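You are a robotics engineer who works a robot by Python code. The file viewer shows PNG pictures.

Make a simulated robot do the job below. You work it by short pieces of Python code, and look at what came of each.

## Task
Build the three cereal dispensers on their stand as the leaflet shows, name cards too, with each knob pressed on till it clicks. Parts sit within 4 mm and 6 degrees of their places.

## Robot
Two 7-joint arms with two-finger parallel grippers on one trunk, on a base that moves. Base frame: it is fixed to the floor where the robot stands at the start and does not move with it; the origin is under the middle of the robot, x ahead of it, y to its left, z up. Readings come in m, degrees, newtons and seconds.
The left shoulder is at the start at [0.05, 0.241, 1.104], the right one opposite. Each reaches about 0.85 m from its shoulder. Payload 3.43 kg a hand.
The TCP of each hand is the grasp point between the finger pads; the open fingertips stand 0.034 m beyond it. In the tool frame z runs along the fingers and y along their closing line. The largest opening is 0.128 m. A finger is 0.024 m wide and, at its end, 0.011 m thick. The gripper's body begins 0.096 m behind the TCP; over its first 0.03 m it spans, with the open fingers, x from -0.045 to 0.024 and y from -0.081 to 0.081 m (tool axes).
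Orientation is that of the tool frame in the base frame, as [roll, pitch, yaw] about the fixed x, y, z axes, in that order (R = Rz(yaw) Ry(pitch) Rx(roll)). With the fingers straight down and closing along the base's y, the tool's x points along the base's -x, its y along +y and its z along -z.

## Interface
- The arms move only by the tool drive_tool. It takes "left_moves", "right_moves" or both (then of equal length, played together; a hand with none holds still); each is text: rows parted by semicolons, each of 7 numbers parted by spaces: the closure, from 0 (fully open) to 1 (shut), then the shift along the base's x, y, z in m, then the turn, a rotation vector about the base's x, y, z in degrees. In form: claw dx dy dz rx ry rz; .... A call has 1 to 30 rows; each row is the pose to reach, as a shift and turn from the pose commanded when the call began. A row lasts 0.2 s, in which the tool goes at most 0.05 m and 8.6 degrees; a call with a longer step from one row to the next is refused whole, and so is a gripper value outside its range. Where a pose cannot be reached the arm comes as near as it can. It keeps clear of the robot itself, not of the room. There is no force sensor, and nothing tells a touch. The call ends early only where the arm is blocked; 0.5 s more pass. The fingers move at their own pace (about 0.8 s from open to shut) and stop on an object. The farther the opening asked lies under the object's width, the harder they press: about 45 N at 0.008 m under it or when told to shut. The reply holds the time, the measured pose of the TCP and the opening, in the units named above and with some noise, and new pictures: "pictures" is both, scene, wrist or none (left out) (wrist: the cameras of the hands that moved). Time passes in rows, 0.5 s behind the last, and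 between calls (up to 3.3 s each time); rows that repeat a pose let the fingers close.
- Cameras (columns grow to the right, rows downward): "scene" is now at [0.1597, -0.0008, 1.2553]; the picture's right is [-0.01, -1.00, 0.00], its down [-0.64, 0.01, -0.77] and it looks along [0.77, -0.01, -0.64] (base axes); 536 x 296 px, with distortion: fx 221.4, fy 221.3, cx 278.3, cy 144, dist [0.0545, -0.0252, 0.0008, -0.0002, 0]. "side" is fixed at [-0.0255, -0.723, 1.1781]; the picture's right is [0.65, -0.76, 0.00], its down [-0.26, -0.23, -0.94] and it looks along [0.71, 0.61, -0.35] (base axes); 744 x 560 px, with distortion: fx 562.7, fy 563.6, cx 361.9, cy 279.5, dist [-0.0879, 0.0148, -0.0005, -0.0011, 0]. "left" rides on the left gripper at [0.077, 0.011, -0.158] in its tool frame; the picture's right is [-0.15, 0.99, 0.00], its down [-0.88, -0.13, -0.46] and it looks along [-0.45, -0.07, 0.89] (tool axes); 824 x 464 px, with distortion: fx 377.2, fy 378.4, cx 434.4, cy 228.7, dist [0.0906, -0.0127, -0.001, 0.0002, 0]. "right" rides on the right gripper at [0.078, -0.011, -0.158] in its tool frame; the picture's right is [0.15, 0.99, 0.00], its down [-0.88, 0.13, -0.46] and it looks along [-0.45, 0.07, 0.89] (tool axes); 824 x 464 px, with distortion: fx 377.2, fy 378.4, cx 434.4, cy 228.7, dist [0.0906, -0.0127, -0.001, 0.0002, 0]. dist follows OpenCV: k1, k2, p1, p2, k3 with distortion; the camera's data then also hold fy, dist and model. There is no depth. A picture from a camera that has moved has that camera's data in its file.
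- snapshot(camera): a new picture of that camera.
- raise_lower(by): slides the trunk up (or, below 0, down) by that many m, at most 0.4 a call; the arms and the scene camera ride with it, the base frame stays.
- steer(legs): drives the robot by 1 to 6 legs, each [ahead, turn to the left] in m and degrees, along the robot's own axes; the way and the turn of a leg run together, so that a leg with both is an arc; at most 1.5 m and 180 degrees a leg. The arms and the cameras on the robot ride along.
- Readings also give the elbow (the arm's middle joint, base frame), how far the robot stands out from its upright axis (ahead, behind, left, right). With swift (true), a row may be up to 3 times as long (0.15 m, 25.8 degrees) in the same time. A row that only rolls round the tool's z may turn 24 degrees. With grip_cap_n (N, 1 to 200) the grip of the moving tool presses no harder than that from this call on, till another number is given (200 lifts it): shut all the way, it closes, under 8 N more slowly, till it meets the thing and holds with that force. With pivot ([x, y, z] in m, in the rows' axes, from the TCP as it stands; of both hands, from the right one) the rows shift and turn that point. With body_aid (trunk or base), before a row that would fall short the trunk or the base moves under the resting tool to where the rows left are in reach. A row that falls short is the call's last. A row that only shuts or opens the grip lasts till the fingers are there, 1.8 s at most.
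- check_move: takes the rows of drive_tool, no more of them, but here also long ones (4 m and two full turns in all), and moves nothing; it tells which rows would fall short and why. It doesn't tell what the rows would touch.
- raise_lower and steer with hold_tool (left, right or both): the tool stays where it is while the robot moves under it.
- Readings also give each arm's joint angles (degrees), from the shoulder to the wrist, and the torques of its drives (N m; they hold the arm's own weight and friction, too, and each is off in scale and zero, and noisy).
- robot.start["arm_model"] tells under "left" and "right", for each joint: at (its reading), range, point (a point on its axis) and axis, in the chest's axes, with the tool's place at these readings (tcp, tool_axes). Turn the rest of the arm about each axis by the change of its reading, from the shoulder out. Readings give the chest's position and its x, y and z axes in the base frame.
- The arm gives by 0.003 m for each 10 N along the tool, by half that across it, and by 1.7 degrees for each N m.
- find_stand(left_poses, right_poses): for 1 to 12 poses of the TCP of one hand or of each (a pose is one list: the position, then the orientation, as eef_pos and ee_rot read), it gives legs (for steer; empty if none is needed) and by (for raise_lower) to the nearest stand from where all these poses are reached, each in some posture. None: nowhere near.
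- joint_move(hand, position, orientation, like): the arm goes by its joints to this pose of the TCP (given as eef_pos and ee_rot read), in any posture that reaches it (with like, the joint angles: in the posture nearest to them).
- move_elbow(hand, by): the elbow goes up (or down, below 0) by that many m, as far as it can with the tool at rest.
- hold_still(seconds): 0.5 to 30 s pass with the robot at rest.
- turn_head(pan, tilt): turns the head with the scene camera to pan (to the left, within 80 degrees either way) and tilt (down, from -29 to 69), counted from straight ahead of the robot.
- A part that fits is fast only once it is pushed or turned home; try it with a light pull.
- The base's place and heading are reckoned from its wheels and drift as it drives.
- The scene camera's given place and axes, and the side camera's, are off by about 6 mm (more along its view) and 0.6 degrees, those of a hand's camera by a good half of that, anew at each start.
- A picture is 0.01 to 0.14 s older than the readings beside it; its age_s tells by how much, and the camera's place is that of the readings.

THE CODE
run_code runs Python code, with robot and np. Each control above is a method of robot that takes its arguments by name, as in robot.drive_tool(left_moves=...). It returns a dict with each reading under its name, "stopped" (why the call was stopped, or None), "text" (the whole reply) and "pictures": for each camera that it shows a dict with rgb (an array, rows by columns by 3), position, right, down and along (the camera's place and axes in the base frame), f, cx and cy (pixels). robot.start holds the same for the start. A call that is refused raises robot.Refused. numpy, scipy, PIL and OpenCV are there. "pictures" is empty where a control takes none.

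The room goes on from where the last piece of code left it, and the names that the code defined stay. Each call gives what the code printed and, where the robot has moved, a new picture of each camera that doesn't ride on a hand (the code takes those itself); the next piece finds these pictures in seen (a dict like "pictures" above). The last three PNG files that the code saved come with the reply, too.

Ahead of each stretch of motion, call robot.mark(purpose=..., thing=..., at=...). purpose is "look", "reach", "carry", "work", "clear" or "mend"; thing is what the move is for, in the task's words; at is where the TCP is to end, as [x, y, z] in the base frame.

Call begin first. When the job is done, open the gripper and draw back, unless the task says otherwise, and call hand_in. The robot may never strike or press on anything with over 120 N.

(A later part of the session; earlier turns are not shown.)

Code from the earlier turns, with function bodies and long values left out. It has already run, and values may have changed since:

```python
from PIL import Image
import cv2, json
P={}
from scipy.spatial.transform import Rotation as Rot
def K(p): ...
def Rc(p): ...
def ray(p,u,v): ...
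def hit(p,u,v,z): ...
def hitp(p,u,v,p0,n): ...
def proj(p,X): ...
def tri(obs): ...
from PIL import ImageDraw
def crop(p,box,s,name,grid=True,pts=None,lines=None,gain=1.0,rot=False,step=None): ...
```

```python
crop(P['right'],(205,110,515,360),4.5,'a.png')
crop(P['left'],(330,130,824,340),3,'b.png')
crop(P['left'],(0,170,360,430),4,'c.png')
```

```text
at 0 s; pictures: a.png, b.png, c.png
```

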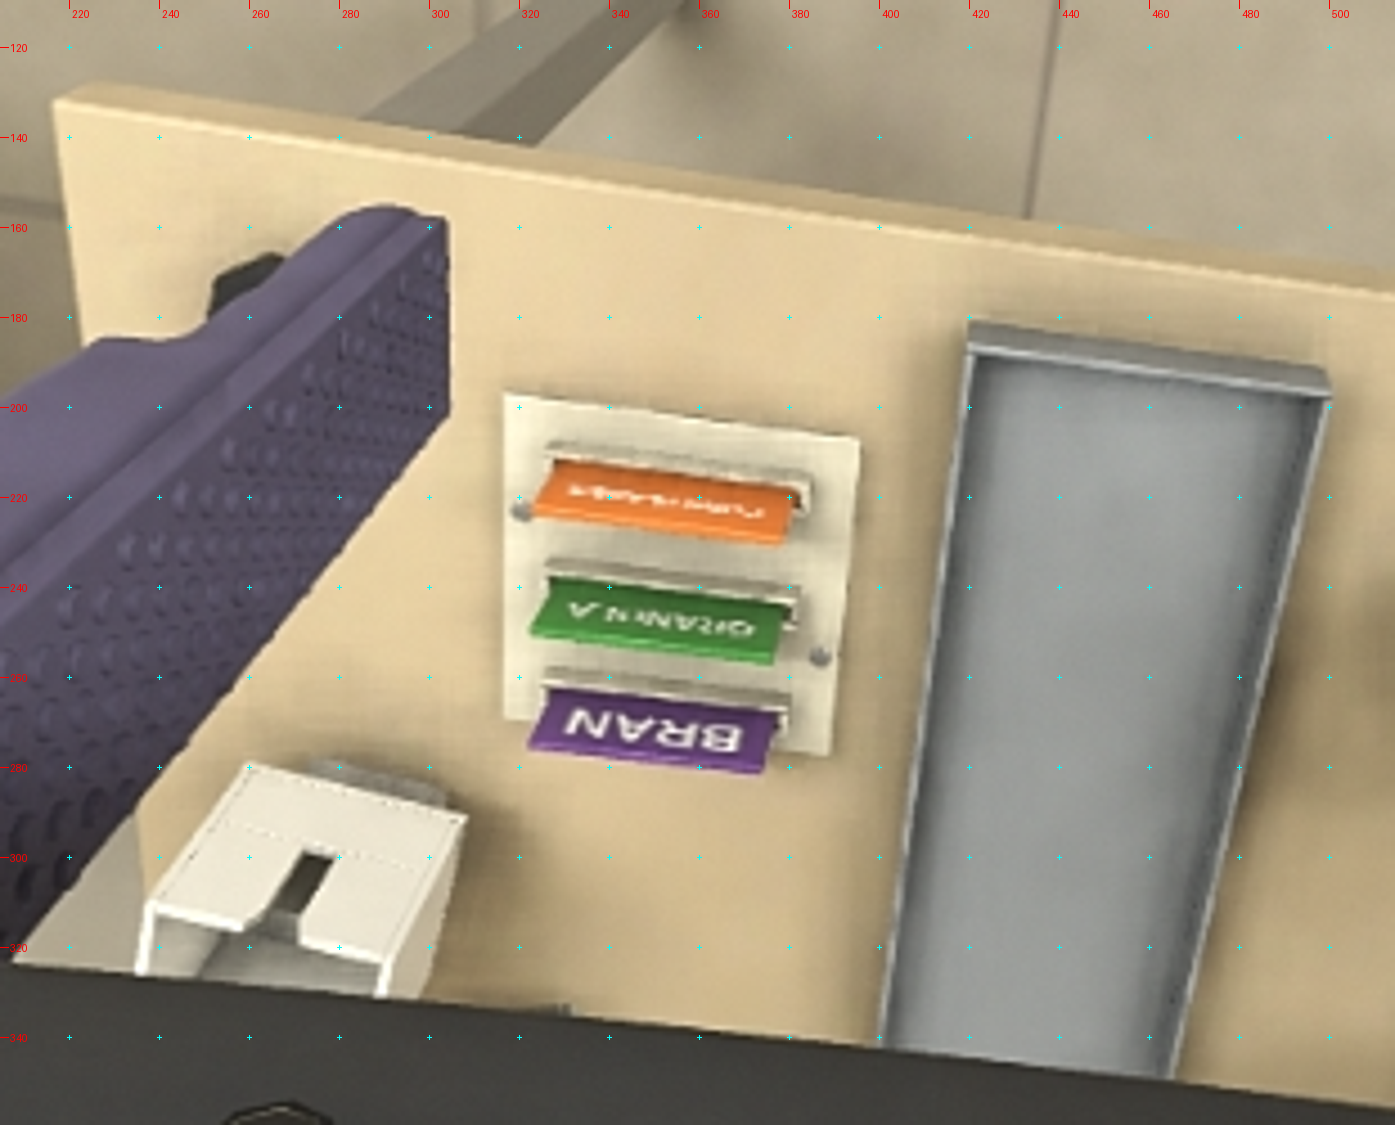

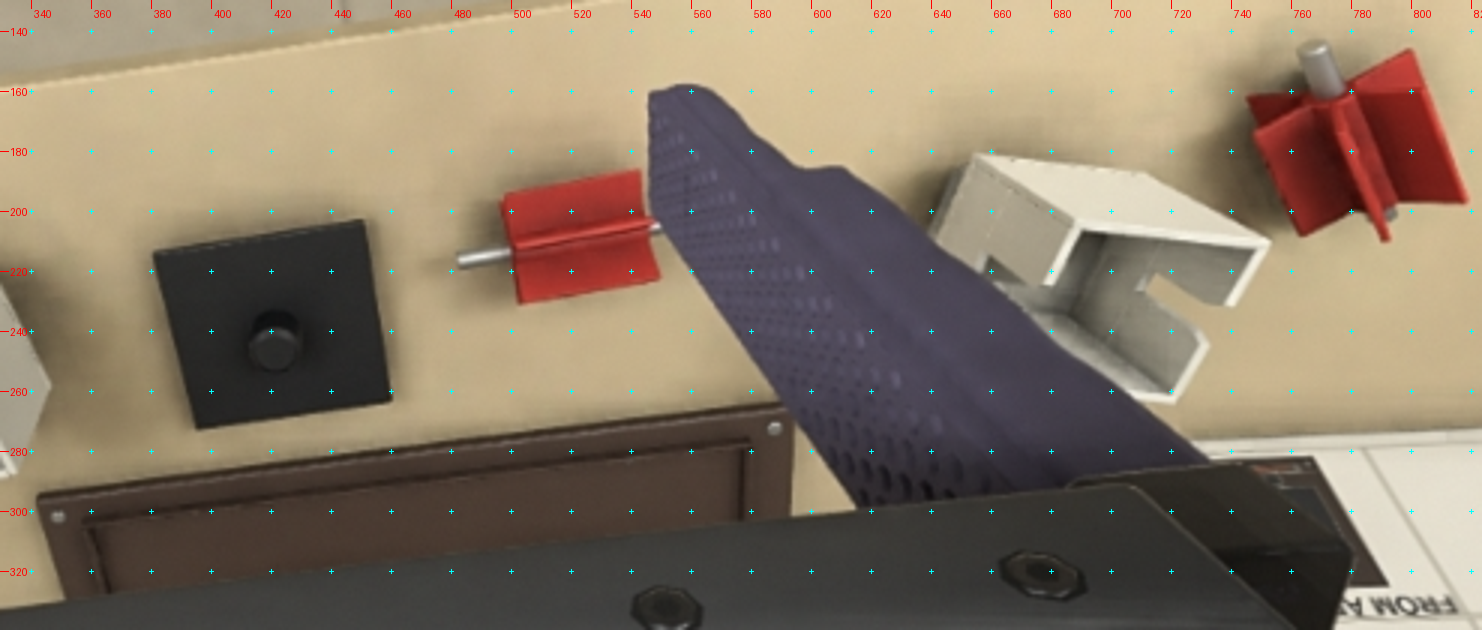

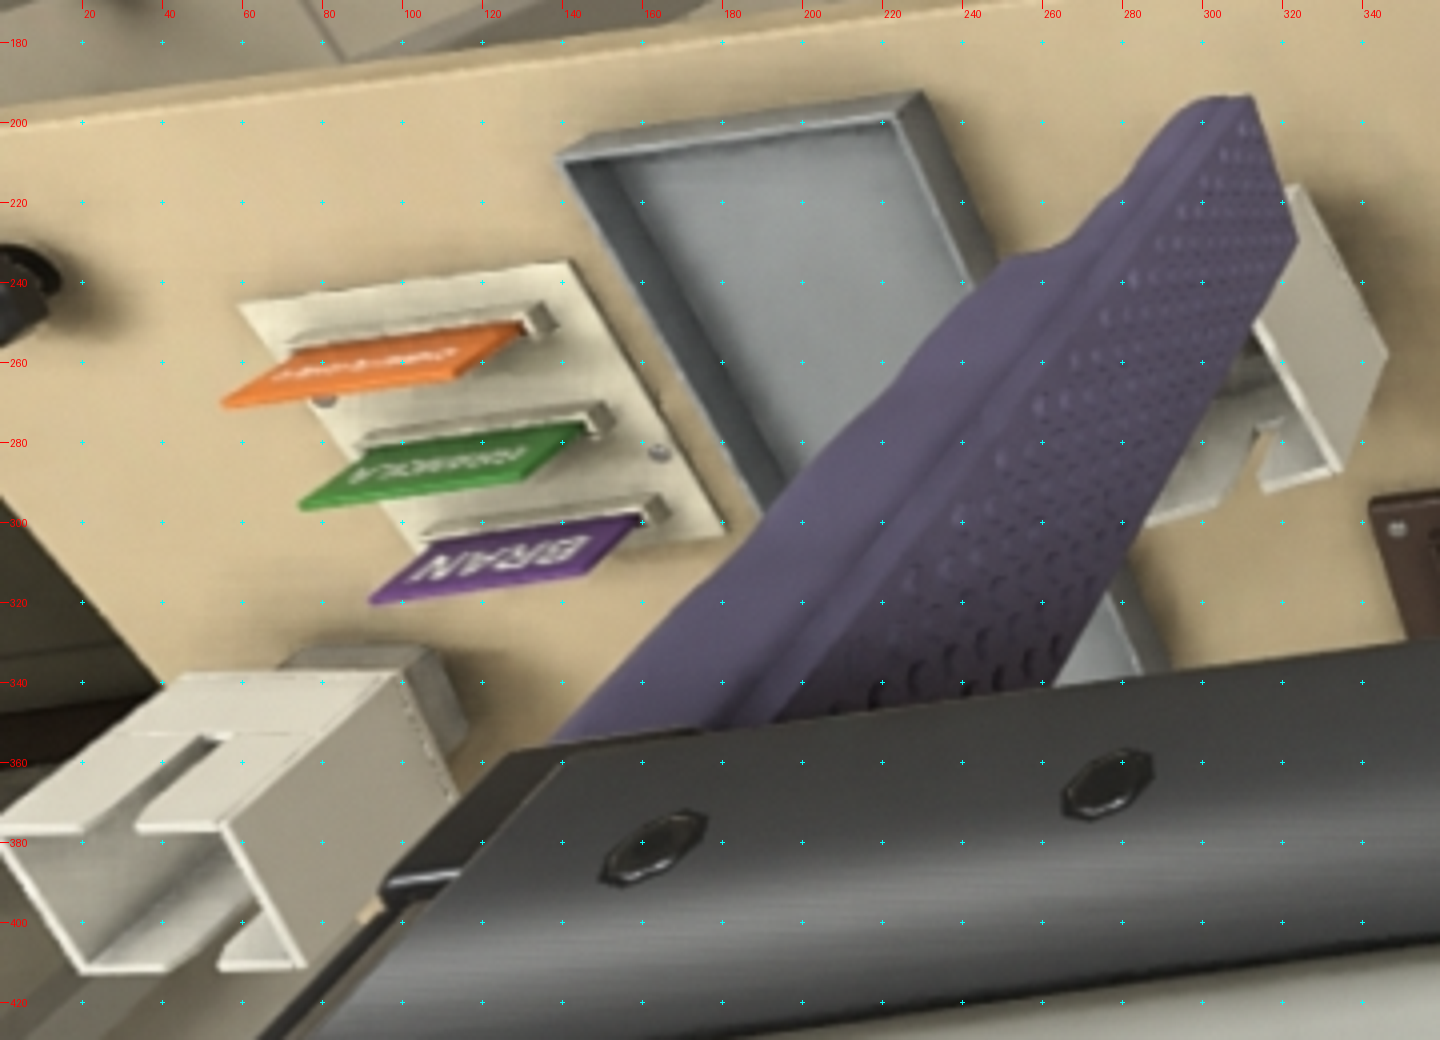

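```python
def px(x0,y0,s): return lambda X,Y:(X/s+x0-.5,Y/s+y0-.5)
sA=px(10,50,7);sB=px(140,60,7);sC=px(290,70,7)
dA=px(90,130,6);dB=px(200,160,5);dC=px(390,230,4.5)
rA=px(205,110,4.5);lB=px(330,130,3);lC=px(0,170,4)
S,D,L,R=P['scene'],P['side'],P['left'],P['right']
OBS={
'rack_FR':[(S,*sC(983,909)),(D,*dC(382,927)),(R,*rA(504,393)),(L,*lC(237,305))],
'rack_FL':[(S,*sC(686,909)),(D,*dC(62,785)),(R,*rA(861,438)),(L,*lC(569,261))],
'rack_BL':[(S,*sC(569,678)),(R,*rA(831,755)),(L,*lC(727,534))],
'or_TR':[(S,*sC(950,795)),(D,*dC(372,749)),(R,*rA(532,513)),(L,*lC(221,405))],
'or_TL':[(S,*sC(742,795)),(D,*dC(152,667)),(R,*rA(783,542)),(L,*lC(454,376))],
'gr_TR':[(S,*sC(891,714)),(D,*dC(442,690)),(R,*rA(530,634)),(L,*lC(298,508))],
'gr_TL':[(S,*sC(695,714)),(D,*dC(230,614)),(R,*rA(774,661)),(L,*lC(523,478))],
'pu_TR':[(S,*sC(839,639)),(D,*dC(510,638)),(R,*rA(528,746)),(L,*lC(369,602))],
'pu_TL':[(S,*sC(654,641)),(D,*dC(302,567)),(R,*rA(763,771)),(L,*lC(588,572))],
'tray_FRt':[(S,*sC(662,982)),(R,*rA(967,347)),(L,*lC(557,158))],
'tray_FLt':[(S,*sC(337,984)),(R,*rA(1331,395)),(L,*lC(895,118)),(D,*dB(542,1064))],
'tray_BRt':[(S,*sC(406,421)),(D,*dC(445,404))],
'tray_BLt':[(S,*sC(192,428)),(D,*dC(210,333))],
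'st_baseFL':[(S,*sB(184,721)),(D,*dA(750,852)),(L,*lB(795,406))],
'screwFL':[(S,*sB(209,701)),(L,*lB(775,428))],
'screwFR':[(D,*dB(712,775)),(L,*lB(58,517))],
'st_topFL':[(S,*sB(86,424)),(D,*dA(768,467))],
'st_topFR':[(S,*sB(1071,421)),(D,*dB(764,407))],
'st_topBR':[(S,*sB(1049,240)),(D,*dB(1019,322))],
'st_topBL':[(S,*sB(220,246)),(D,*dB(357,182))],
'holeR_FR':[(S,*sB(957,355)),(D,*dB(742,355))],
'holeR_FL':[(S,*sB(848,356)),(D,*dB(656,332))],
'holeR_BR':[(S,*sB(957,304)),(D,*dB(824,331))],
'holeL_FL':[(S,*sB(245,362)),(D,*dB(243,235))],
'holeL_BR':[(S,*sB(383,310)),(D,*dB(386,232))],
'H3_FRt':[(D,*dC(862,534)),(R,*rA(145,905)),(L,*lC(-6,828))],
'H3_FLt':[(S,*sC(900,470)),(D,*dC(661,456)),(R,*rA(388,961)),(L,*lC(224,824))],
'H3_BLt':[(S,*sC(848,375)),(D,*dC(790,393)),(L,*lC(305,967))],
'H3_FLb':[(S,*sC(833,597)),(D,*dC(633,652)),(R,*rA(467,818)),(L,*lC(394,675))],
'H2_FLt':[(S,*sB(1040,816)),(D,*dB(350,664))],
'H2_FRt':[(S,*sB(1232,795)),(D,*dB(528,708))],
'H2_BLt':[(S,*sB(994,683)),(D,*dB(483,598)),(L,*lC(1341,470))],
'H2_BRt':[(S,*sB(1175,661)),(D,*dB(657,637))],
'H1_a':[(S,*sA(503,845)),(D,*dA(268,618)),(L,*lB(1271,242))],
'H1_b':[(S,*sA(678,878)),(D,*dA(316,663)),(L,*lB(1076,219))],
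'H1_c':[(S,*sA(833,743)),(D,*dA(513,637))],
'H1_d':[(S,*sA(673,718)),(L,*lB(1174,402))],
'lid1_FL':[(S,*sB(583,953)),(D,*dB(92,760)),(L,*lB(364,222))],
'lid1_FR':[(S,*sB(846,945)),(D,*dB(270,842)),(L,*lB(153,255))],
'lid1_BL':[(S,*sB(618,764)),(D,*dB(297,681)),(L,*lB(392,401))],
'W2_long':[(S,*sB(477,892)),(D,*dA(742,996)),(L,*lB(459,262))],
'W1_long':[(S,*sA(375,1073)),(D,*dA(110,803)),(L,*lB(1312,50))],
'leaf_TL':[(S,*sA(57,80)),(D,*dA(520,58))],
'leaf_BR':[(S,*sA(978,738)),(D,*dA(733,793))],
'hop3_a':[(S,*sC(621,131)),(D,*dC(742,88))],
'hop3_b':[(S,*sC(803,107)),(D,*dC(1024,124))],
'hop3_c':[(S,*sC(953,197)),(D,*dC(1008,212))],
'hop3_d':[(S,*sC(760,234)),(D,*dC(698,166))],
'knob1':[(S,*sC(99,343)),(D,*dC(230,254))],
'knob2':[(S,*sC(220,367)),(D,*dC(319,306))],
'knob3':[(S,*sC(1207,920)),(D,*dC(552,985))],
'lid2k':[(S,*sC(166,222)),(D,*dC(472,192))],
'lid3k':[(S,*sC(526,241)),(D,*dC(897,324))],
}
for k,o in OBS.items():
    X,e=tri(o); print(k,X,np.array(e).ravel())
```

```text
rack_FR [ 0.5471 -0.431   0.725 ] [-0.9  0.3  1.4 -0.1  1.3 -1.5 -2.4  1.6]
rack_FL [ 0.5465 -0.312   0.7247] [-1.   0.4  0.9  0.2  0.7 -1.2 -2.5  1.8]
rack_BL [ 0.6766 -0.3109  0.7246] [-0.1  0.5  0.4 -1.8 -0.6  2.9]
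or_TR [ 0.5677 -0.4108  0.7682] [-0.9  0.9  0.8  0.1  1.2 -1.6 -3.1  3.3]
or_TL [ 0.5677 -0.3309  0.7674] [-0.4  1.1  1.1 -0.5  1.2 -1.2 -1.8  2.5]
gr_TR [ 0.6123 -0.4102  0.7681] [-0.6  0.6  1.   0.   1.6 -1.8 -2.7  3.1]
gr_TL [ 0.6127 -0.3305  0.767 ] [-0.3  0.8  0.8 -0.3  1.1 -1.5 -1.6  2.8]
pu_TR [ 0.6574 -0.4104  0.7675] [-0.4  0.7  1.  -0.2  1.5 -1.9 -2.3  3.3]
pu_TL [ 0.6579 -0.3306  0.7659] [-0.3  0.7  0.9 -0.1  1.3 -1.7 -1.8  3.1]
tray_FRt [ 0.5029 -0.282   0.7392] [-0.9  0.4 -0.3 -1.4 -1.4  2.2]
tray_FLt [ 0.5012 -0.161   0.7418] [-0.1  0.   0.4 -1.4  0.2  0.7  0.8 -0.4]
tray_BRt [ 0.859  -0.2765  0.7429] [-0.   0.2  0.2 -0.4]
tray_BLt [ 0.8584 -0.1582  0.7414] [ 0.1 -0.2 -0.2  0.3]
st_baseFL [0.6929 0.3609 0.7339] [ 1.7  0.1 -1.4  0.2  2.3  1.3]
screwFL [0.6789 0.3384 0.7632] [ 0.7 -0.5  1.1 -1.4]
screwFR [ 0.7074 -0.0394  0.7333] [-0.6  0.6 -0.3  0.9]
st_topFL [0.7286 0.3736 0.88  ] [ 0.1 -0.5 -0.4  0.5]
st_topFR [ 0.7288 -0.0495  0.8794] [ 0.1 -0.3 -0.3  0.4]
st_topBR [ 0.8923 -0.0471  0.8807] [-0.   0.2  0.1 -0.3]
st_topBL [0.8949 0.3768 0.879 ] [ 0.1 -0.6 -0.5  0.7]
holeR_FR [0.7739 0.0007 0.8832] [-0.1  0.4  0.3 -0.6]
holeR_FL [0.7761 0.0505 0.8826] [-0.   0.1  0.1 -0.2]
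holeR_BR [0.8232 0.0005 0.8825] [-0.   0.2  0.1 -0.3]
holeL_FL [0.7803 0.3248 0.8797] [ 0.1 -0.5 -0.5  0.6]
holeL_BR [0.8263 0.2755 0.8804] [ 0.1 -0.5 -0.4  0.6]
H3_FRt [ 0.6903 -0.5086  0.8243] [ 1.7  0.1  4.  -3.  -3.3  3.3]
H3_FLt [ 0.7029 -0.4366  0.8258] [-0.2  1.   1.7 -1.   2.7 -2.8 -2.8  4.1]
H3_BLt [ 0.7753 -0.4481  0.8252] [-0.1  1.3 -0.4 -0.  -1.6  3.4]
H3_FLb [ 0.7017 -0.435   0.7527] [ 0.1  0.5  1.1 -0.8  1.5 -2.  -0.7  2.3]
H2_FLt [ 0.5424 -0.029   0.8285] [-0.1  0.4  0.3 -0.4]
H2_FRt [ 0.555  -0.1013  0.8272] [ 0.  -0.1 -0.1  0.1]
H2_BLt [ 0.6138 -0.0147  0.8274] [ 0.3  0.5 -0.9  0.4  0.1  2.1]
H2_BRt [ 0.6293 -0.0883  0.8269] [ 0.  -0.1 -0.1  0.1]
H1_a [0.5704 0.4902 0.8326] [ 3.9 -0.8 -1.4  0.3  6.4 -1.2]
H1_b [0.552  0.4201 0.8322] [ 3.  -0.4 -1.5  0.2  4.2  0.2]
H1_c [0.6345 0.4178 0.8233] [ 0.3 -0.8 -0.8  0.7]
H1_d [0.6233 0.4562 0.8481] [ 2.5 -1.   4.6 -3.4]
lid1_FL [0.5546 0.1517 0.7365] [ 0.7 -0.1 -0.7  0.1  0.9  0.4]
lid1_FR [0.559  0.0464 0.7325] [ 0.4  0.3 -0.4 -0.1  0.5  0.6]
lid1_BL [0.6586 0.1539 0.7372] [ 1.   0.2 -1.3  0.3  1.2  1.5]
W2_long [0.5745 0.1946 0.7525] [ 1.2 -0.3 -1.1  0.3  1.4  0.4]
W1_long [0.5248 0.5472 0.7579] [ 4.  -0.5 -0.2 -0.2  7.6 -3.2]
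leaf_TL [0.9373 0.8698 0.9842] [ 0.1 -1.  -0.6  1. ]
leaf_BR [0.7436 0.4433 0.7263] [ 0.3 -0.7 -0.8  0.7]
hop3_a [ 0.9081 -0.3686  0.8897] [-0.2  0.7  0.6 -1.3]
hop3_b [ 0.9313 -0.4709  0.8909] [-0.2  0.6  0.5 -1.2]
hop3_c [ 0.831  -0.497   0.8905] [-0.3  0.9  0.8 -1.8]
hop3_d [ 0.8026 -0.3958  0.8898] [-0.1  0.4  0.3 -0.7]
knob1 [ 0.9415 -0.1141  0.7438] [ 0.1 -0.2 -0.2  0.3]
knob2 [ 0.9127 -0.1817  0.7445] [ 0.  0. -0. -0.]
knob3 [ 0.5238 -0.4944  0.7493] [-0.1  0.5  0.6 -0.9]
lid2k [ 1.0753 -0.1708  0.7516] [ 0.1 -0.3 -0.4  0.6]
lid3k [ 1.0475 -0.3988  0.7503] [ 0.1 -0.2 -0.3  0.5]
at 0 s; pictures: none, as the robot has not moved
```

```python
crop(D,(0,200,200,560),3,'a.png')
for u,v in [(20,330),(21,380),(10,403),(60,540),(10,280)]:
    print((u,v),[hitp(D,u,v,(0,y,0),(0,1,0)) for y in (0,-0.1,-0.25)])
for u,v in [(497.5,223.3),(268,227),(0,233),(268,92),(378,90),(30,148),(0,172)]:
    print('table',hit(S,u,v,0.723))
for u,v in [(547,516),(36,254),(690,313)]:
    print('table',hit(D,u,v,0.723))
print('legs',hit(S,386,293,0),hit(S,100,294,0),hit(D,105,468,0))
print('hop1',[hit(D,*dB(*q),0.889) for q in [(352,85),(440,113),(599,94),(509,68)]])
print('hop2',[hit(D,*dB(*q),0.889) for q in [(548,166),(636,203),(829,180),(740,148)]])
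print('w3',hit(D,*dC(98,142),0.752),hit(D,*dC(278,130),0.752))
print('leaf',hit(S,*sA(145,706),0.727))
print(robot.start['text'])
```

```text
(20, 330) [array([0.1626, 0.    , 0.8834]), array([ 0.1366, -0.1   ,  0.9242]), array([ 0.0975, -0.25  ,  0.9853])]
(21, 380) [array([0.1499, 0.    , 0.8177]), array([ 0.1256, -0.1   ,  0.8676]), array([ 0.0892, -0.25  ,  0.9423])]
(10, 403) [array([0.1308, 0.    , 0.7924]), array([ 0.1092, -0.1   ,  0.8458]), array([ 0.0768, -0.25  ,  0.9258])]
(60, 540) [array([0.1447, 0.    , 0.5534]), array([ 0.1212, -0.1   ,  0.6398]), array([ 0.0859, -0.25  ,  0.7694])]
(10, 280) [array([0.1643, 0.    , 0.9492]), array([ 0.138 , -0.1   ,  0.9809]), array([ 0.0986, -0.25  ,  1.0284])]
table [ 0.4755 -0.5683  0.723 ]
table [0.465 0.023 0.723]
table [0.4585 0.692  0.723 ]
table [1.2238 0.0435 0.723 ]
table [ 1.2365 -0.5319  0.723 ]
table [0.7857 0.882  0.723 ]
table [0.6683 0.8839 0.723 ]
table [ 0.4696 -0.567   0.723 ]
table [0.4752 0.8841 0.723 ]
table [ 1.1958 -0.5646  0.723 ]
legs [ 0.538  -0.5248  0.    ] [0.5493 0.8525 0.    ] [0.5268 0.8404 0.    ]
hop1 [array([1.0494, 0.5593, 0.889 ]), array([1.022 , 0.4523, 0.889 ]), array([1.1213, 0.4261, 0.889 ]), array([1.1493, 0.5307, 0.889 ])]
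hop2 [array([0.9585, 0.3008, 0.889 ]), array([0.9244, 0.2056, 0.889 ]), array([1.025, 0.17 , 0.889]), array([1.0562, 0.2577, 0.889 ])]
w3 [1.0191 0.0202 0.752 ] [ 1.0995 -0.0415  0.752 ]
leaf [0.7682 0.8641 0.727 ]
clock: 0.0
left_eef_pos: [0.4153, 0.1471, 1.0789]
left_ee_rot: [180.0, 0.1, -179.9]
left_grip_width: 0.1279
left_joint angles: [114.0, 34.9, -81.9, 97.4, -66.6, 108.2, -112.1]
left_joint torques: [11.26, -1.44, 5.43, -2.8, 0.27, -0.11, 0.01]
left_elbow: [0.293, 0.4031, 1.213]
right_eef_pos: [0.3841, -0.2771, 1.1021]
right_ee_rot: [180.0, 0.0, 179.8]
right_grip_width: 0.1278
right_joint angles: [-20.3, 134.3, 42.8, 103.4, -46.8, 92.5, -141.0]
right_joint torques: [8.19, 5.57, 4.89, -3.9, 0.01, -0.03, -0.1]
right_elbow: [0.1409, -0.4539, 1.309]
trunk travel left (down, up): [-0.275, 0.126]
robot x, y, heading: [0.0011, 0.0023, -0.0]
stands out: [0.46, 0.28, 0.466, 0.528]
chest position: [-0.0001, -0.0002, 1.1028]
chest axes: [[1.0, 0.0, 0.0], [0.0, 1.0, 0.0], [0.0, 0.0, 1.0]]
head pan, tilt: [-0.5, 39.8]
at 0 s; pictures: a.png
```

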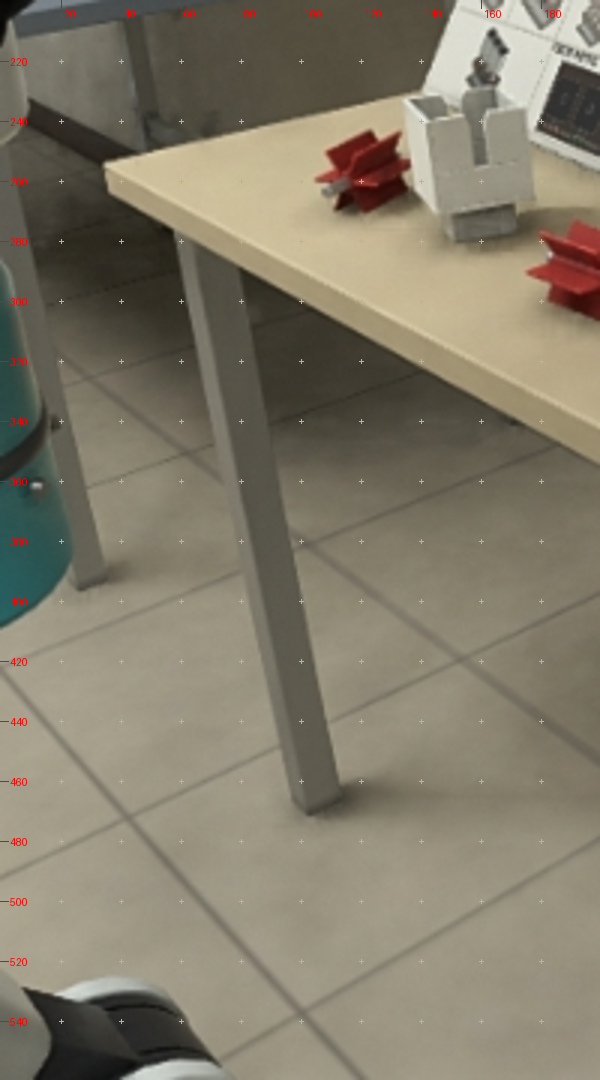

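```python
from scipy.optimize import least_squares
AM=robot.start['arm_model']
def rodr(a,t):
    x,y,z=a;c=np.cos(t);s=np.sin(t);C=1-c
    return np.array([[c+x*x*C,x*y*C-z*s,x*z*C+y*s],[y*x*C+z*s,c+y*y*C,y*z*C-x*s],[z*x*C-y*s,z*y*C+x*s,c+z*z*C]])
MOD={h:dict(at=np.radians(AM[h]['at']),lim=np.radians(AM[h]['range']),pt=np.array(AM[h]['point']),ax=np.array([np.array(a)/np.linalg.norm(a) for a in AM[h]['axis']]),tcp=np.array(AM[h]['tcp']),R=np.array(AM[h]['tool_axes']).T) for h in('left','right')}
def fk(h,q,full=False):
    m=MOD[h];Rm=np.eye(3);t=np.zeros(3);pts=[];axs=[]
    for i in range(7):
        pts.append(Rm@m['pt'][i]+t);axs.append(Rm@m['ax'][i])
        Ri=rodr(m['ax'][i],q[i]-m['at'][i]);t=t+Rm@(m['pt'][i]-Ri@m['pt'][i]);Rm=Rm@Ri
    p=Rm@m['tcp']+t;Ro=Rm@m['R']
    return (p,Ro,np.array(pts),np.array(axs)) if full else (p,Ro)
def ik(h,p,Ro,q0,it=60,mar=np.radians(3),nul=0.0):
    m=MOD[h];q=np.array(q0,float);lo=m['lim'][:,0]+mar;hi=m['lim'][:,1]-mar;mid=(lo+hi)/2;rg=(hi-lo)/2
    for k in range(it):
        pp,RR,pts,axs=fk(h,q,True)
        e=np.r_[p-pp,0.25*cv2.Rodrigues(Ro@RR.T)[0].ravel()]
        if np.linalg.norm(e)<2e-4 and (nul==0 or k>25): break
        J=np.vstack([np.cross(axs,pp-pts).T,0.25*axs.T])
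        g=-nul*((q-mid)/rg)**5 if k<25 else np.zeros(7)
        for _ in range(3):
            Ji=J.T@np.linalg.inv(J@J.T+1e-4*np.eye(6));dq=Ji@e+(np.eye(7)-Ji@J)@g
            bad=((q<=lo)&(dq<0))|((q>=hi)&(dq>0))
            if not bad.any():break
            J[:,bad]=0;g[bad]=0
        n=np.abs(dq).max()
        if n>0.3:dq*=0.3/n
        q=np.clip(q+dq,lo,hi)
    return q,np.linalg.norm(e)
def tochest(p,Ro,base):
    x,y,th,z=base;Rz=rodr((0,0,1),np.radians(th));return Rz.T@(np.array(p)-[x,y,z]),Rz.T@Ro
def Rz(d):return rodr((0,0,1),np.radians(d))
def Ry(d):return rodr((0,1,0),np.radians(d))
def Rx(d):return rodr((1,0,0),np.radians(d))
R0=np.diag([-1.,1,-1])   # fingers down, camera on the robot's side
def TR(yaw=0,fwd=0,side=0): return Rz(yaw)@Ry(-fwd)@Rx(side)@R0   # fwd>0: fingers lean away from camera side (point ahead)
print(TR(0,30)[:,2],TR(0,0,30)[:,2])
rng=np.random.default_rng(0)
def sols(h,p,Ro,base,n=12):
    pc,Rcc=tochest(p,Ro,base);out=[]
    for i in range(n):
        m=MOD[h];q0=m['at'] if i==0 else rng.uniform(m['lim'][:,0],m['lim'][:,1])
        q,e=ik(h,pc,Rcc,q0,nul=0.3)
        if e<1e-3:
            mg=np.degrees(np.minimum(q-m['lim'][:,0],m['lim'][:,1]-q)).min()
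            out.append((round(mg),np.round(np.degrees(q)),np.round(fk(h,q,True)[2][3],2)))
    out.sort(key=lambda t:-t[0]);return out
import time
t=time.time()
for s in sols('right',[0.6,-0.37,0.8],TR(),(0.25,0,0,1.1),20):print(s)
for s in sols('left',[0.6,0.45,0.82],TR(),(0.25,0,0,1.1),20):print(s)
print(time.time()-t)
```

```text
[ 0.5    0.    -0.866] [ 0.     0.5   -0.866]
(22, array([ -36.,  116.,   11.,  122.,  -85.,   56., -139.]), array([ 0.15, -0.52,  0.1 ]))
(22, array([ -39.,  111.,   16.,  122.,  -88.,   61., -139.]), array([ 0.14, -0.53,  0.08]))
(22, array([  37.,   79.,  -45.,  122., -101.,   88., -141.]), array([ 0.1 , -0.54, -0.05]))
(22, array([ -35.,  119.,    8.,  122.,  -83.,   53., -140.]), array([ 0.15, -0.51,  0.11]))
(22, array([-35., 119.,   8., 122.,  97., -53.,  40.]), array([ 0.15, -0.51,  0.12]))
(22, array([-36., 116.,  11., 122.,  95., -56.,  41.]), array([ 0.15, -0.52,  0.1 ]))
(22, array([ 105.,   81., -119.,  122.,  -96.,   77., -139.]), array([ 0.12, -0.54,  0.01]))
(22, array([ 106.,   81., -120.,  122.,   84.,  -76.,   41.]), array([ 0.12, -0.54,  0.01]))
(22, array([ 44.,  80., -53., 122.,  79., -86.,  39.]), array([ 0.11, -0.54, -0.04]))
(22, array([ 30.,  78., -38., 122.,  78., -90.,  38.]), array([ 0.1 , -0.54, -0.06]))
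(22, array([  89.,   82., -102.,  122.,   83.,  -79.,   40.]), array([ 0.11, -0.55, -0.01]))
(5, array([122., -18., 138., 122.,  78.,  45.,  95.]), array([ 0.31, -0.16,  0.14]))
(3, array([ 120.,  -20.,  136.,  122., -101.,  -47.,  -86.]), array([ 0.31, -0.15,  0.14]))
(3, array([ 120.,  -20.,  136.,  122., -101.,  -48.,  -86.]), array([ 0.31, -0.15,  0.14]))
(3, array([ 120.,  -20.,  136.,  122., -101.,  -47.,  -86.]), array([ 0.31, -0.15,  0.14]))
(31, array([-18.,  90.,  10., 113.,  87., -82.,  24.]), array([ 0.07,  0.55, -0.  ]))
(31, array([ 83.,  90., -92., 113.,  87., -82.,  24.]), array([ 0.07,  0.55, -0.  ]))
(30, array([ 58.,  90., -66., 114.,  87., -82.,  24.]), array([ 0.07,  0.55, -0.  ]))
(16, array([  73.,   90.,  -81.,  113.,  -93.,   82., -156.]), array([ 0.07,  0.55, -0.  ]))
(13, array([126.,  -2., 134., 113.,  62.,  42.,  96.]), array([0.31, 0.24, 0.17]))
(8, array([130.,   3., 139., 113.,  53.,  37., 102.]), array([0.29, 0.27, 0.19]))
(3, array([ 72., -20.,  80., 113., 105., 100.,  89.]), array([ 0.33,  0.15, -0.09]))
1.3509719371795654
at 0 s; pictures: none, as the robot has not moved
```

```python
def eul(Rm): return Rot.from_matrix(Rm).as_euler('xyz',degrees=True)
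def mat(e): return Rot.from_euler('xyz',e,degrees=True).as_matrix()
def TF(yaw=0,fwd=0,side=0): return TR(yaw,fwd,side)@Rz(180)  # camera on the far/top side
tests=[('right','tray pick',[0.68,-0.27,0.765],TF(90,30)),
('right','tray place',[0.71,0.163,0.77],TF(0,30)),
('right','tray pick2',[0.68,-0.27,0.765],TF(90,30)@Rz(90)),
('right','card pick',[0.568,-0.37,0.79],TF(0,0)),
('right','card L',[0.72,0.30,0.91],TF(0,0)),
('right','card R',[0.72,0.025,0.91],TF(0,0)),
('right','H3 pick',[0.733,-0.478,0.83],TF(-8,0)),
('right','H2 pick',[0.585,-0.058,0.83],TF(10,0)),
('right','H mid',[0.8,0.163,0.97],TF(0,0)),
('left','H1 pick',[0.6,0.45,0.83],TF(-70,20)),
('left','H1 pickb',[0.6,0.45,0.83],TF(20,0)),
('left','H L',[0.8,0.3,0.97],TF(0,20)),
('right','W3',[1.05,-0.005,0.78],TF(-37,25)),
('right','W3b',[1.05,-0.005,0.78],TF(10,25)),
('right','knob1',[0.93,-0.114,0.76],TF(0,45)),
('right','knob L45',[0.73,0.3,0.92],TR(0,45)),
('right','knob R45',[0.73,0.025,0.92],TR(0,45)),
('right','knob L90',[0.73,0.3,0.92],TF(0,90)),
('right','knob R90',[0.73,0.025,0.92],TF(0,90)),
('right','lid2',[1.06,-0.17,0.77],TF(0,35)),
('right','lid3',[1.04,-0.39,0.77],TF(-20,35)),
('right','lid R',[0.8,0.025,1.17],TF(0,35)),
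('right','lid M',[0.8,0.163,1.17],TF(0,35)),
]
def vtest(h,p,Ro,base):
    pc,Rcc=tochest(p,Ro,(base[0],base[1],base[2],0))
    r=robot.find_stand(**{h+'_poses':[list(map(float,pc))+list(map(float,eul(Rcc)))]})
    return r.get('legs'),r.get('by')
B=(0.261,0.058,25,1.1)
for h,n,p,Ro in tests:
    s=sols(h,p,Ro,B,8)
    print(h,n,s[0] if s else None,vtest(h,p,Ro,B))
```

```text
right tray pick (32, array([  76.,  115., -107.,  108.,  -58.,   55.,  -91.]), array([-0.06, -0.53,  0.02])) ([], 0.0)
right tray place (29, array([  88.,   19., -112.,  112.,   54.,  -86.,  -55.]), array([ 0.35, -0.33, -0.02])) ([], 0.0)
right tray pick2 (26, array([104.,  24., 121., 108., -98., -81.,  80.]), array([ 0.32, -0.38,  0.06])) ([], 0.0)
right card pick (13, array([115.,  25., 110., 131., -89., -52.,  52.]), array([ 0.3 , -0.39,  0.11])) ([], 0.0)
right card L (24, array([ 103.,    1., -103.,   63.,  -73.,   85.,   85.]), array([ 0.35, -0.23,  0.07])) ([[0.075, 0.0]], 0.0)
right card R (27, array([ 106.,   54., -100.,  116.,  100.,  -88.,  -93.]), array([ 0.24, -0.48,  0.05])) ([], 0.0)
right H3 pick (40, array([100.,  30., 101.,  87.,  80.,  75., -82.]), array([ 0.31, -0.41,  0.04])) ([], 0.0)
right H2 pick None ([], 0.1)
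right H mid (24, array([ 110.,   24., -103.,   76.,  -71.,   91.,   75.]), array([ 0.32, -0.35,  0.1 ])) ([[0.075, 0.0]], 0.0)
left H1 pick (41, array([ 82.,  54., -88.,  97., -79.,  74., -55.]), array([ 0.25,  0.48, -0.03])) ([], 0.0)
left H1 pickb (33, array([  93.,   44., -100.,   99.,  -89.,   82.,   50.]), array([0.29, 0.44, 0.01])) ([], 0.0)
left H L (33, array([105.,  10., -96.,  70., -87.,  75.,  36.]), array([0.35, 0.27, 0.08])) ([[0.075, 0.0]], 0.0)
right W3 (23, array([  74.,   17.,  -60.,   25.,   37.,  -77., -109.]), array([ 0.34, -0.31, -0.08])) ([[0.15, 0.0]], 0.0)
right W3b (50, array([  81.,   38.,  -94.,   52., -104.,   56.,   35.]), array([ 0.3 , -0.42, -0.04])) ([[0.0, -45.0], [0.1061, 0.0], [0.0, 45.0]], 0.0)
right knob1 (4, array([ 26., -19.,  45., 107., -14., -69., 154.]), array([ 0.19, -0.15, -0.26])) ([], 0.0)
right knob L45 (18, array([ 105.,   -5., -108.,   88.,   66.,  -93.,  119.]), array([ 0.35, -0.19,  0.08])) ([], 0.1)
right knob R45 None ([], 0.0)
code8:36: UserWarning: Gimbal lock detected. Setting third angle to zero since it is not possible to uniquely determine all angles.
  print(h,n,s[0] if s else None,vtest(h,p,Ro,B))
right knob L90 (7, array([  26.,  -16.,  -60.,   83.,  -74.,  -91., -109.]), array([ 0.19, -0.14, -0.26])) ([], 0.0)
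right knob R90 (7, array([ -5.,  26., -47., 137., 108.,  83.,  66.]), array([ 0.04, -0.36, -0.29])) ([], 0.0)
right lid2 (35, array([  53.,   56.,  -54.,   65., -129.,   55.,   36.]), array([ 0.21, -0.49, -0.1 ])) ([[0.075, 0.0]], 0.0)
right lid3 (40, array([ 74.,  19.,  96.,  54., 124.,  51., -39.]), array([ 0.32, -0.36, -0.08])) ([[0.0, -45.0], [0.1061, 0.0], [0.0, 45.0]], 0.0)
right lid R (8, array([ -25.,  139.,   58.,  105.,  104.,  -88., -103.]), array([ 0.16, -0.43,  0.22])) ([], 0.0)
right lid M (16, array([132.,  21., -98.,  85., -87.,  99.,  84.]), array([ 0.27, -0.33,  0.19])) ([], 0.0)
at 0 s; pictures: scene, side
```

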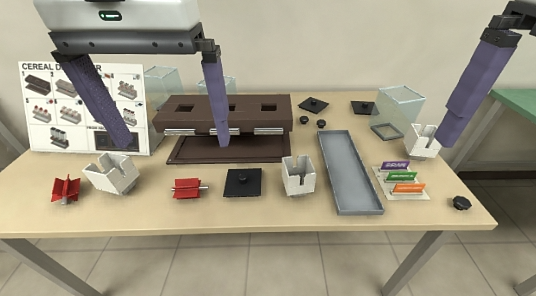

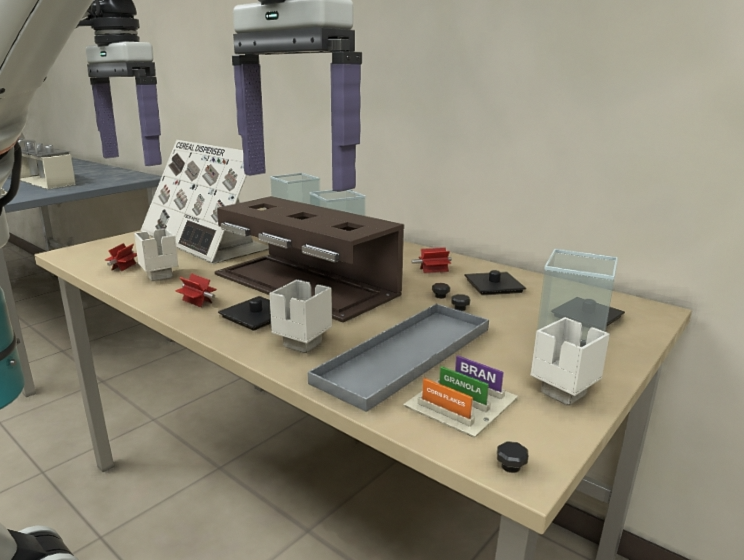

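```python
ST=dict(robot.start)
def cur(h): return np.array(ST[h+'_eef_pos'],float),mat(ST[h+'_ee_rot'])
def row(c,p,Ro,p0,R0_): 
    return '%.4f '%c+' '.join('%.5f'%x for x in (np.array(p)-p0))+' '+' '.join('%.3f'%x for x in np.degrees(Rot.from_matrix(Ro@R0_.T).as_rotvec()))
def vcheck(h,p,Ro,base):
    pc,Rcc=tochest(p,Ro,(base[0],base[1],base[2],0));p0,R0_=cur(h)
    r=robot.check_move(**{h+'_moves':row(0,pc,Rcc,p0,R0_)});return r
for h,n,p,Ro in tests:
    if n in('card L','H mid','H L','W3','W3b','lid2','lid3','H2 pick','knob R45'):
        r=vcheck(h,p,Ro,B);print(n,'::',r['text'][:600],'\n')
print(r.keys())
```

```text
card L :: right hand would fall short: row 1 (row 1: joint 1, 7 at its end (1 is at the shoulder); short by 0.245 m and 100.0 degrees; another posture of the arm reaches the last pose; with body_aid the robot looks for a place from which the rows are in reach) 

H2 pick :: right hand would fall short: row 1 (row 1: joint 1, 7 at its end (1 is at the shoulder); short by 0.204 m and 110.0 degrees; the last pose is in reach with the trunk moved by 0.1 m; with body_aid the robot looks for a place from which the rows are in reach) 

H mid :: right hand would fall short: row 1 (row 1: joint 1, 7 at its end (1 is at the shoulder); short by 0.168 m and 107.0 degrees; another posture of the arm reaches the last pose; with body_aid the robot looks for a place from which the rows are in reach) 

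H L :: every row is in reach 

W3 :: right hand would fall short: row 1 (row 1: joint 1, 7 at its end (1 is at the shoulder); short by 0.324 m and 85.0 degrees; another posture of the arm reaches the last pose; with body_aid the robot looks for a place from which the rows are in reach) 

W3b :: right hand would fall short: row 1 (row 1: joint 1, 7 at its end (1 is at the shoulder); short by 0.349 m and 126.0 degrees; another posture of the arm reaches the last pose; with body_aid the robot looks for a place from which the rows are in reach) 

knob R45 :: every row is in reach 

lid2 :: right hand would fall short: row 1 (row 1: joint 7 at its end (1 is at the shoulder); short by 0.375 m and 119.0 degrees; another posture of the arm reaches the last pose; with body_aid the robot looks for a place from which the rows are in reach) 

lid3 :: right hand would fall short: row 1 (row 1: joint 1, 6, 7 at its end (1 is at the shoulder); short by 0.446 m and 105.0 degrees; another posture of the arm reaches the last pose; with body_aid the robot looks for a place from which the rows are in reach) 

dict_keys(['stopped', 'text', 'right hand would fall short', 'pictures'])
at 0 s; pictures: scene, side
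```

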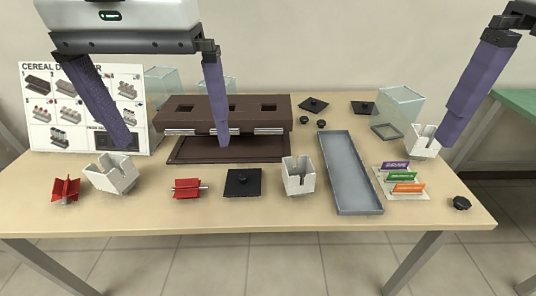

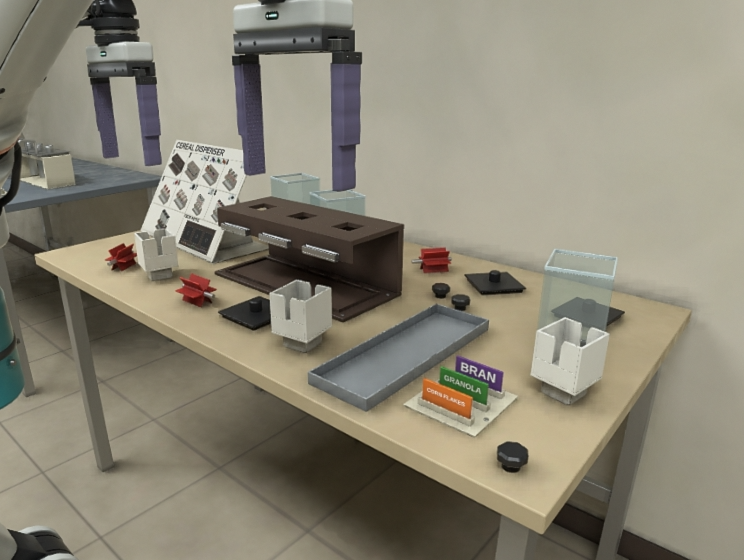

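```python
def upd(r):
    for k,v in r.items():
        if k!='pictures': ST[k]=v
    return r
def show(r=None):
    r=r or ST
    print('stopped',r.get('stopped'),'clock',r.get('clock'))
    for h in('left','right'):
        print(h,r[h+'_eef_pos'],r[h+'_ee_rot'],'w',r[h+'_grip_width'],'q',r[h+'_joint angles'],'elb',r[h+'_elbow'])
    print('base',r['robot x, y, heading'],'chest',r['chest position'],r['trunk travel left (down, up)'])
V={}   # all views kept for measuring
for c in P: V[c+'0']=dict(P[c],cam=c,stand=0,st=dict(ST))
STAND=0
def snap(c,name):
    r=robot.snapshot(camera=c);p=r['pictures'][c];upd(r)
    V[name]=dict(p,cam=c,stand=STAND,st=dict(ST));Image.fromarray(p['rgb']).save(name+'.png');return V[name]
robot.mark(purpose='reach',thing='drip tray (drive up to the table)',at=[0.717,-0.033,1.10])
r=upd(robot.steer(legs=[[0.26,25]]));STAND=1
print(r['text'])
snap('left','L1');snap('right','R1')
```

```text
clock: 2.1
left_eef_pos: [0.5703, 0.363, 1.0794]
left_ee_rot: [179.9, 0.1, -155.3]
left_grip_width: 0.1279
left_joint angles: [114.0, 34.9, -81.9, 97.4, -66.6, 108.2, -112.2]
left_joint torques: [11.12, -1.64, 5.33, -2.83, 0.22, -0.11, 0.0]
left_elbow: [0.3506, 0.5443, 1.214]
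right_eef_pos: [0.7175, -0.0376, 1.1027]
right_ee_rot: [180.0, 0.1, -155.6]
right_grip_width: 0.1278
right_joint angles: [-20.3, 134.4, 42.8, 103.3, -46.8, 92.5, -141.0]
right_joint torques: [8.52, 5.28, 4.83, -3.89, -0.01, -0.04, -0.08]
right_elbow: [0.5716, -0.3, 1.3101]
trunk travel left (down, up): [-0.275, 0.126]
robot x, y, heading: [0.2531, 0.0573, 24.4]
stands out: [0.461, 0.28, 0.467, 0.528]
chest position: [0.253, 0.0564, 1.1038]
chest axes: [[0.9096, 0.4155, -0.0003], [-0.4155, 0.9096, -0.0003], [0.0001, 0.0004, 1.0]]
head pan, tilt: [-0.5, 39.8]
at 2 s; pictures: scene, side, L1.png, R1.png
```

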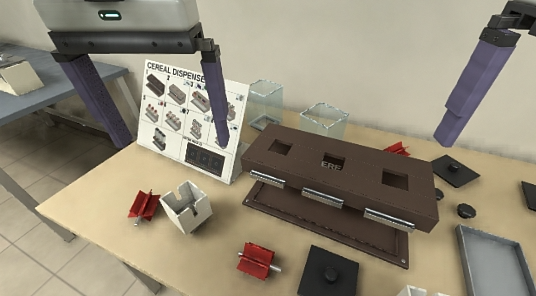

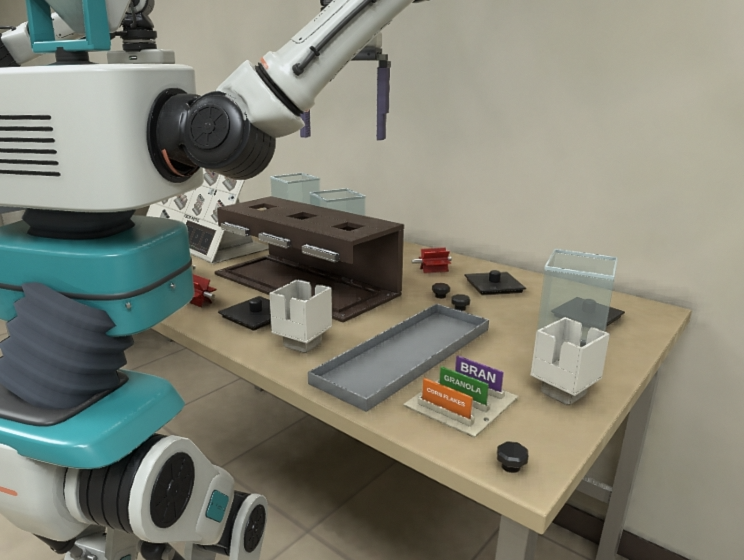

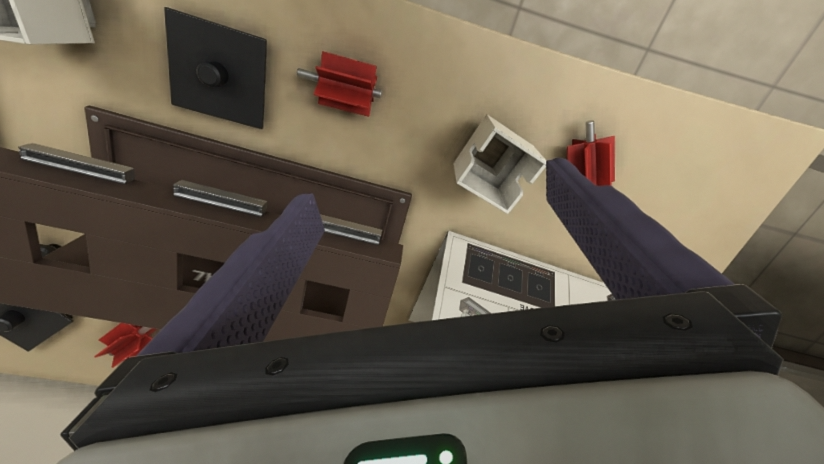

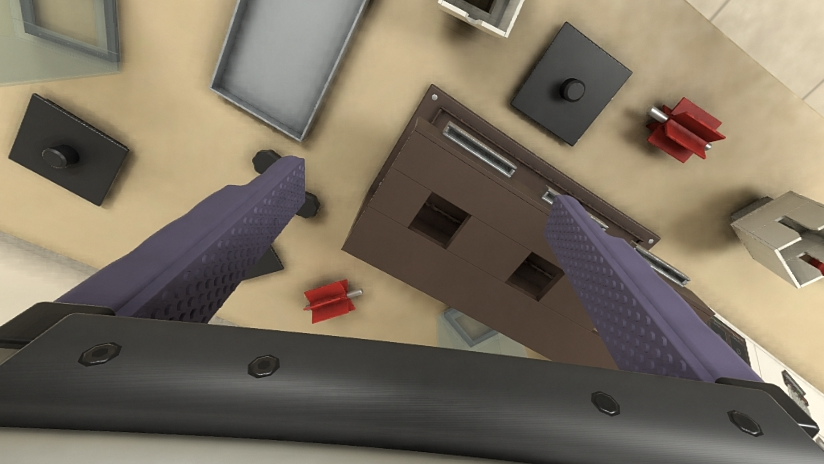

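```python
from scipy.spatial.transform import Slerp
from scipy.interpolate import PchipInterpolator
def meas(h,n=4):
    ps=[];Rs=[]
    for i in range(n):
        r=robot.snapshot(camera='scene');upd(r);ps.append(r[h+'_eef_pos']);Rs.append(r[h+'_ee_rot'])
    return np.mean(ps,0),Rot.from_euler('xyz',Rs,degrees=True).mean().as_matrix()
CMD={h:meas(h) for h in('left','right')}
CLAW={'left':0.,'right':0.}
def cl(w): return float(np.clip(1-w/0.128,0,1))
def ang(A,B_): return np.degrees(np.linalg.norm(Rot.from_matrix(A@B_.T).as_rotvec()))
def path(h,wps,v=0.04,w=7.5,smooth=True,ease=True,n=None,start=None):
    """wps: (pos,R,claw[,speed]) ; returns rows of (claw,pos,R)"""
    p0,R0_=start[:2] if start else CMD[h]
    ps=[np.array(p0)];Rs=[R0_];cs=[start[2] if start else CLAW[h]];ts=[0.]
    for wp in wps:
        p=np.array(wp[0],float) if wp[0] is not None else ps[-1];Ro=wp[1] if wp[1] is not None else Rs[-1];c=wp[2] if len(wp)>2 and wp[2] is not None else cs[-1]
        vv=wp[3] if len(wp)>3 else v
        ts.append(ts[-1]+max(np.linalg.norm(p-ps[-1])/vv,ang(Ro,Rs[-1])/w,0.3));ps.append(p);Rs.append(Ro);cs.append(c)
    ts=np.array(ts);ps=np.array(ps);sl=Slerp(ts,Rot.from_matrix(Rs))
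    f=PchipInterpolator(ts,ps,axis=0) if smooth and len(ts)>2 else (lambda t:np.array([np.interp(t,ts,ps[:,i]) for i in range(3)]).T)
    N=n or max(1,int(np.ceil(ts[-1]))+(1 if ease and ts[-1]>2 else 0))
    while True:
        wt=np.ones(N)
        if ease and N>3: wt[0]=0.55;wt[-1]=0.45
        t=np.minimum(np.cumsum(wt)/wt.sum()*ts[-1],ts[-1])
        Pp=f(t);RR=sl(t).as_matrix();C=np.interp(t,ts,cs)
        dp=np.linalg.norm(np.diff(np.vstack([ps[0],Pp]),axis=0),axis=1).max()
        da=max(ang(a,b) for a,b in zip(RR,[R0_]+list(RR[:-1])))
        if dp<0.0495 and da<8.5:break
        N+=1
    return [(C[i],Pp[i],RR[i]) for i in range(N)]
def txt(h,rows): 
    p0,R0_=CMD[h];out=[];prev=np.zeros(3)
    for c,p,Ro in rows:
        rv=Rot.from_matrix(Ro@R0_.T).as_rotvec();n_=np.linalg.norm(rv)
        if n_>1e-6:
            alt=rv*(1-2*np.pi/n_)
            if np.linalg.norm(alt-prev)<np.linalg.norm(rv-prev):rv=alt
        prev=rv
        out.append('%.4f '%c+' '.join('%.5f'%x for x in p-p0)+' '+' '.join('%.3f'%x for x in np.degrees(rv)))
    return '; '.join(out)
def chk(h,rows):
    rr=rows if len(rows)<=30 else [rows[i] for i in np.linspace(0,len(rows)-1,30).round().astype(int)]
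    t=robot.check_move(**{h+'_moves':txt(h,rr)})['text'];return t
def run(left=None,right=None,quiet=False,**kw):
    rs={h:list(x) for h,x in(('left',left),('right',right)) if x}
    N=max(len(x) for x in rs.values())
    for h in rs: rs[h]+= [rs[h][-1]]*(N-len(rs[h]))
    for i in range(0,N,30):
        r=upd(robot.drive_tool(**{h+'_moves':txt(h,x[i:i+30]) for h,x in rs.items()},pictures='none',**kw))
        for h,x in rs.items():
            c,p,Ro=x[i:i+30][-1];CMD[h]=(p,Ro);CLAW[h]=c
        bad=r['stopped'] or 'short' in r['text']
        if bad: print('!!',r['text']);break
    for h in rs:
        p,Ro=cur(h)
        if not quiet: print(h,'at',p,'err mm',np.round((p-CMD[h][0])*1e3,1),'deg',np.round(np.degrees(Rot.from_matrix(Ro@CMD[h][1].T).as_rotvec()),1),'w',r[h+'_grip_width'],'q',r[h+'_joint angles'],'t',r['clock'])
    return not bad
print(CMD)
print('hip',[hitp(D,183,403,(0,y,0),(0,1,0)) for y in (0.1,0.0,-0.05)], 'waist',[hitp(D,193,285,(0,y,0),(0,1,0)) for y in (0.1,0.0,-0.05)])
rows=path('left',[([0.70,0.61,1.01],TR(14,40),0)])
print(len(rows),chk('left',rows))
```

```text
Traceback (most recent call last):
  File "code11", line 9, in <module>
    CMD={h:meas(h) for h in('left','right')}
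           ~~~~^^^
  File "code11", line 7, in meas
    r=robot.snapshot(camera='scene');upd(r);ps.append(r[h+'_eef_pos']);Rs.append(r[h+'_ee_rot'])
                                                      ~^^^^^^^^^^^^^^
KeyError: 'left_eef_pos'
at 2 s; pictures: none, as the robot has not moved
```

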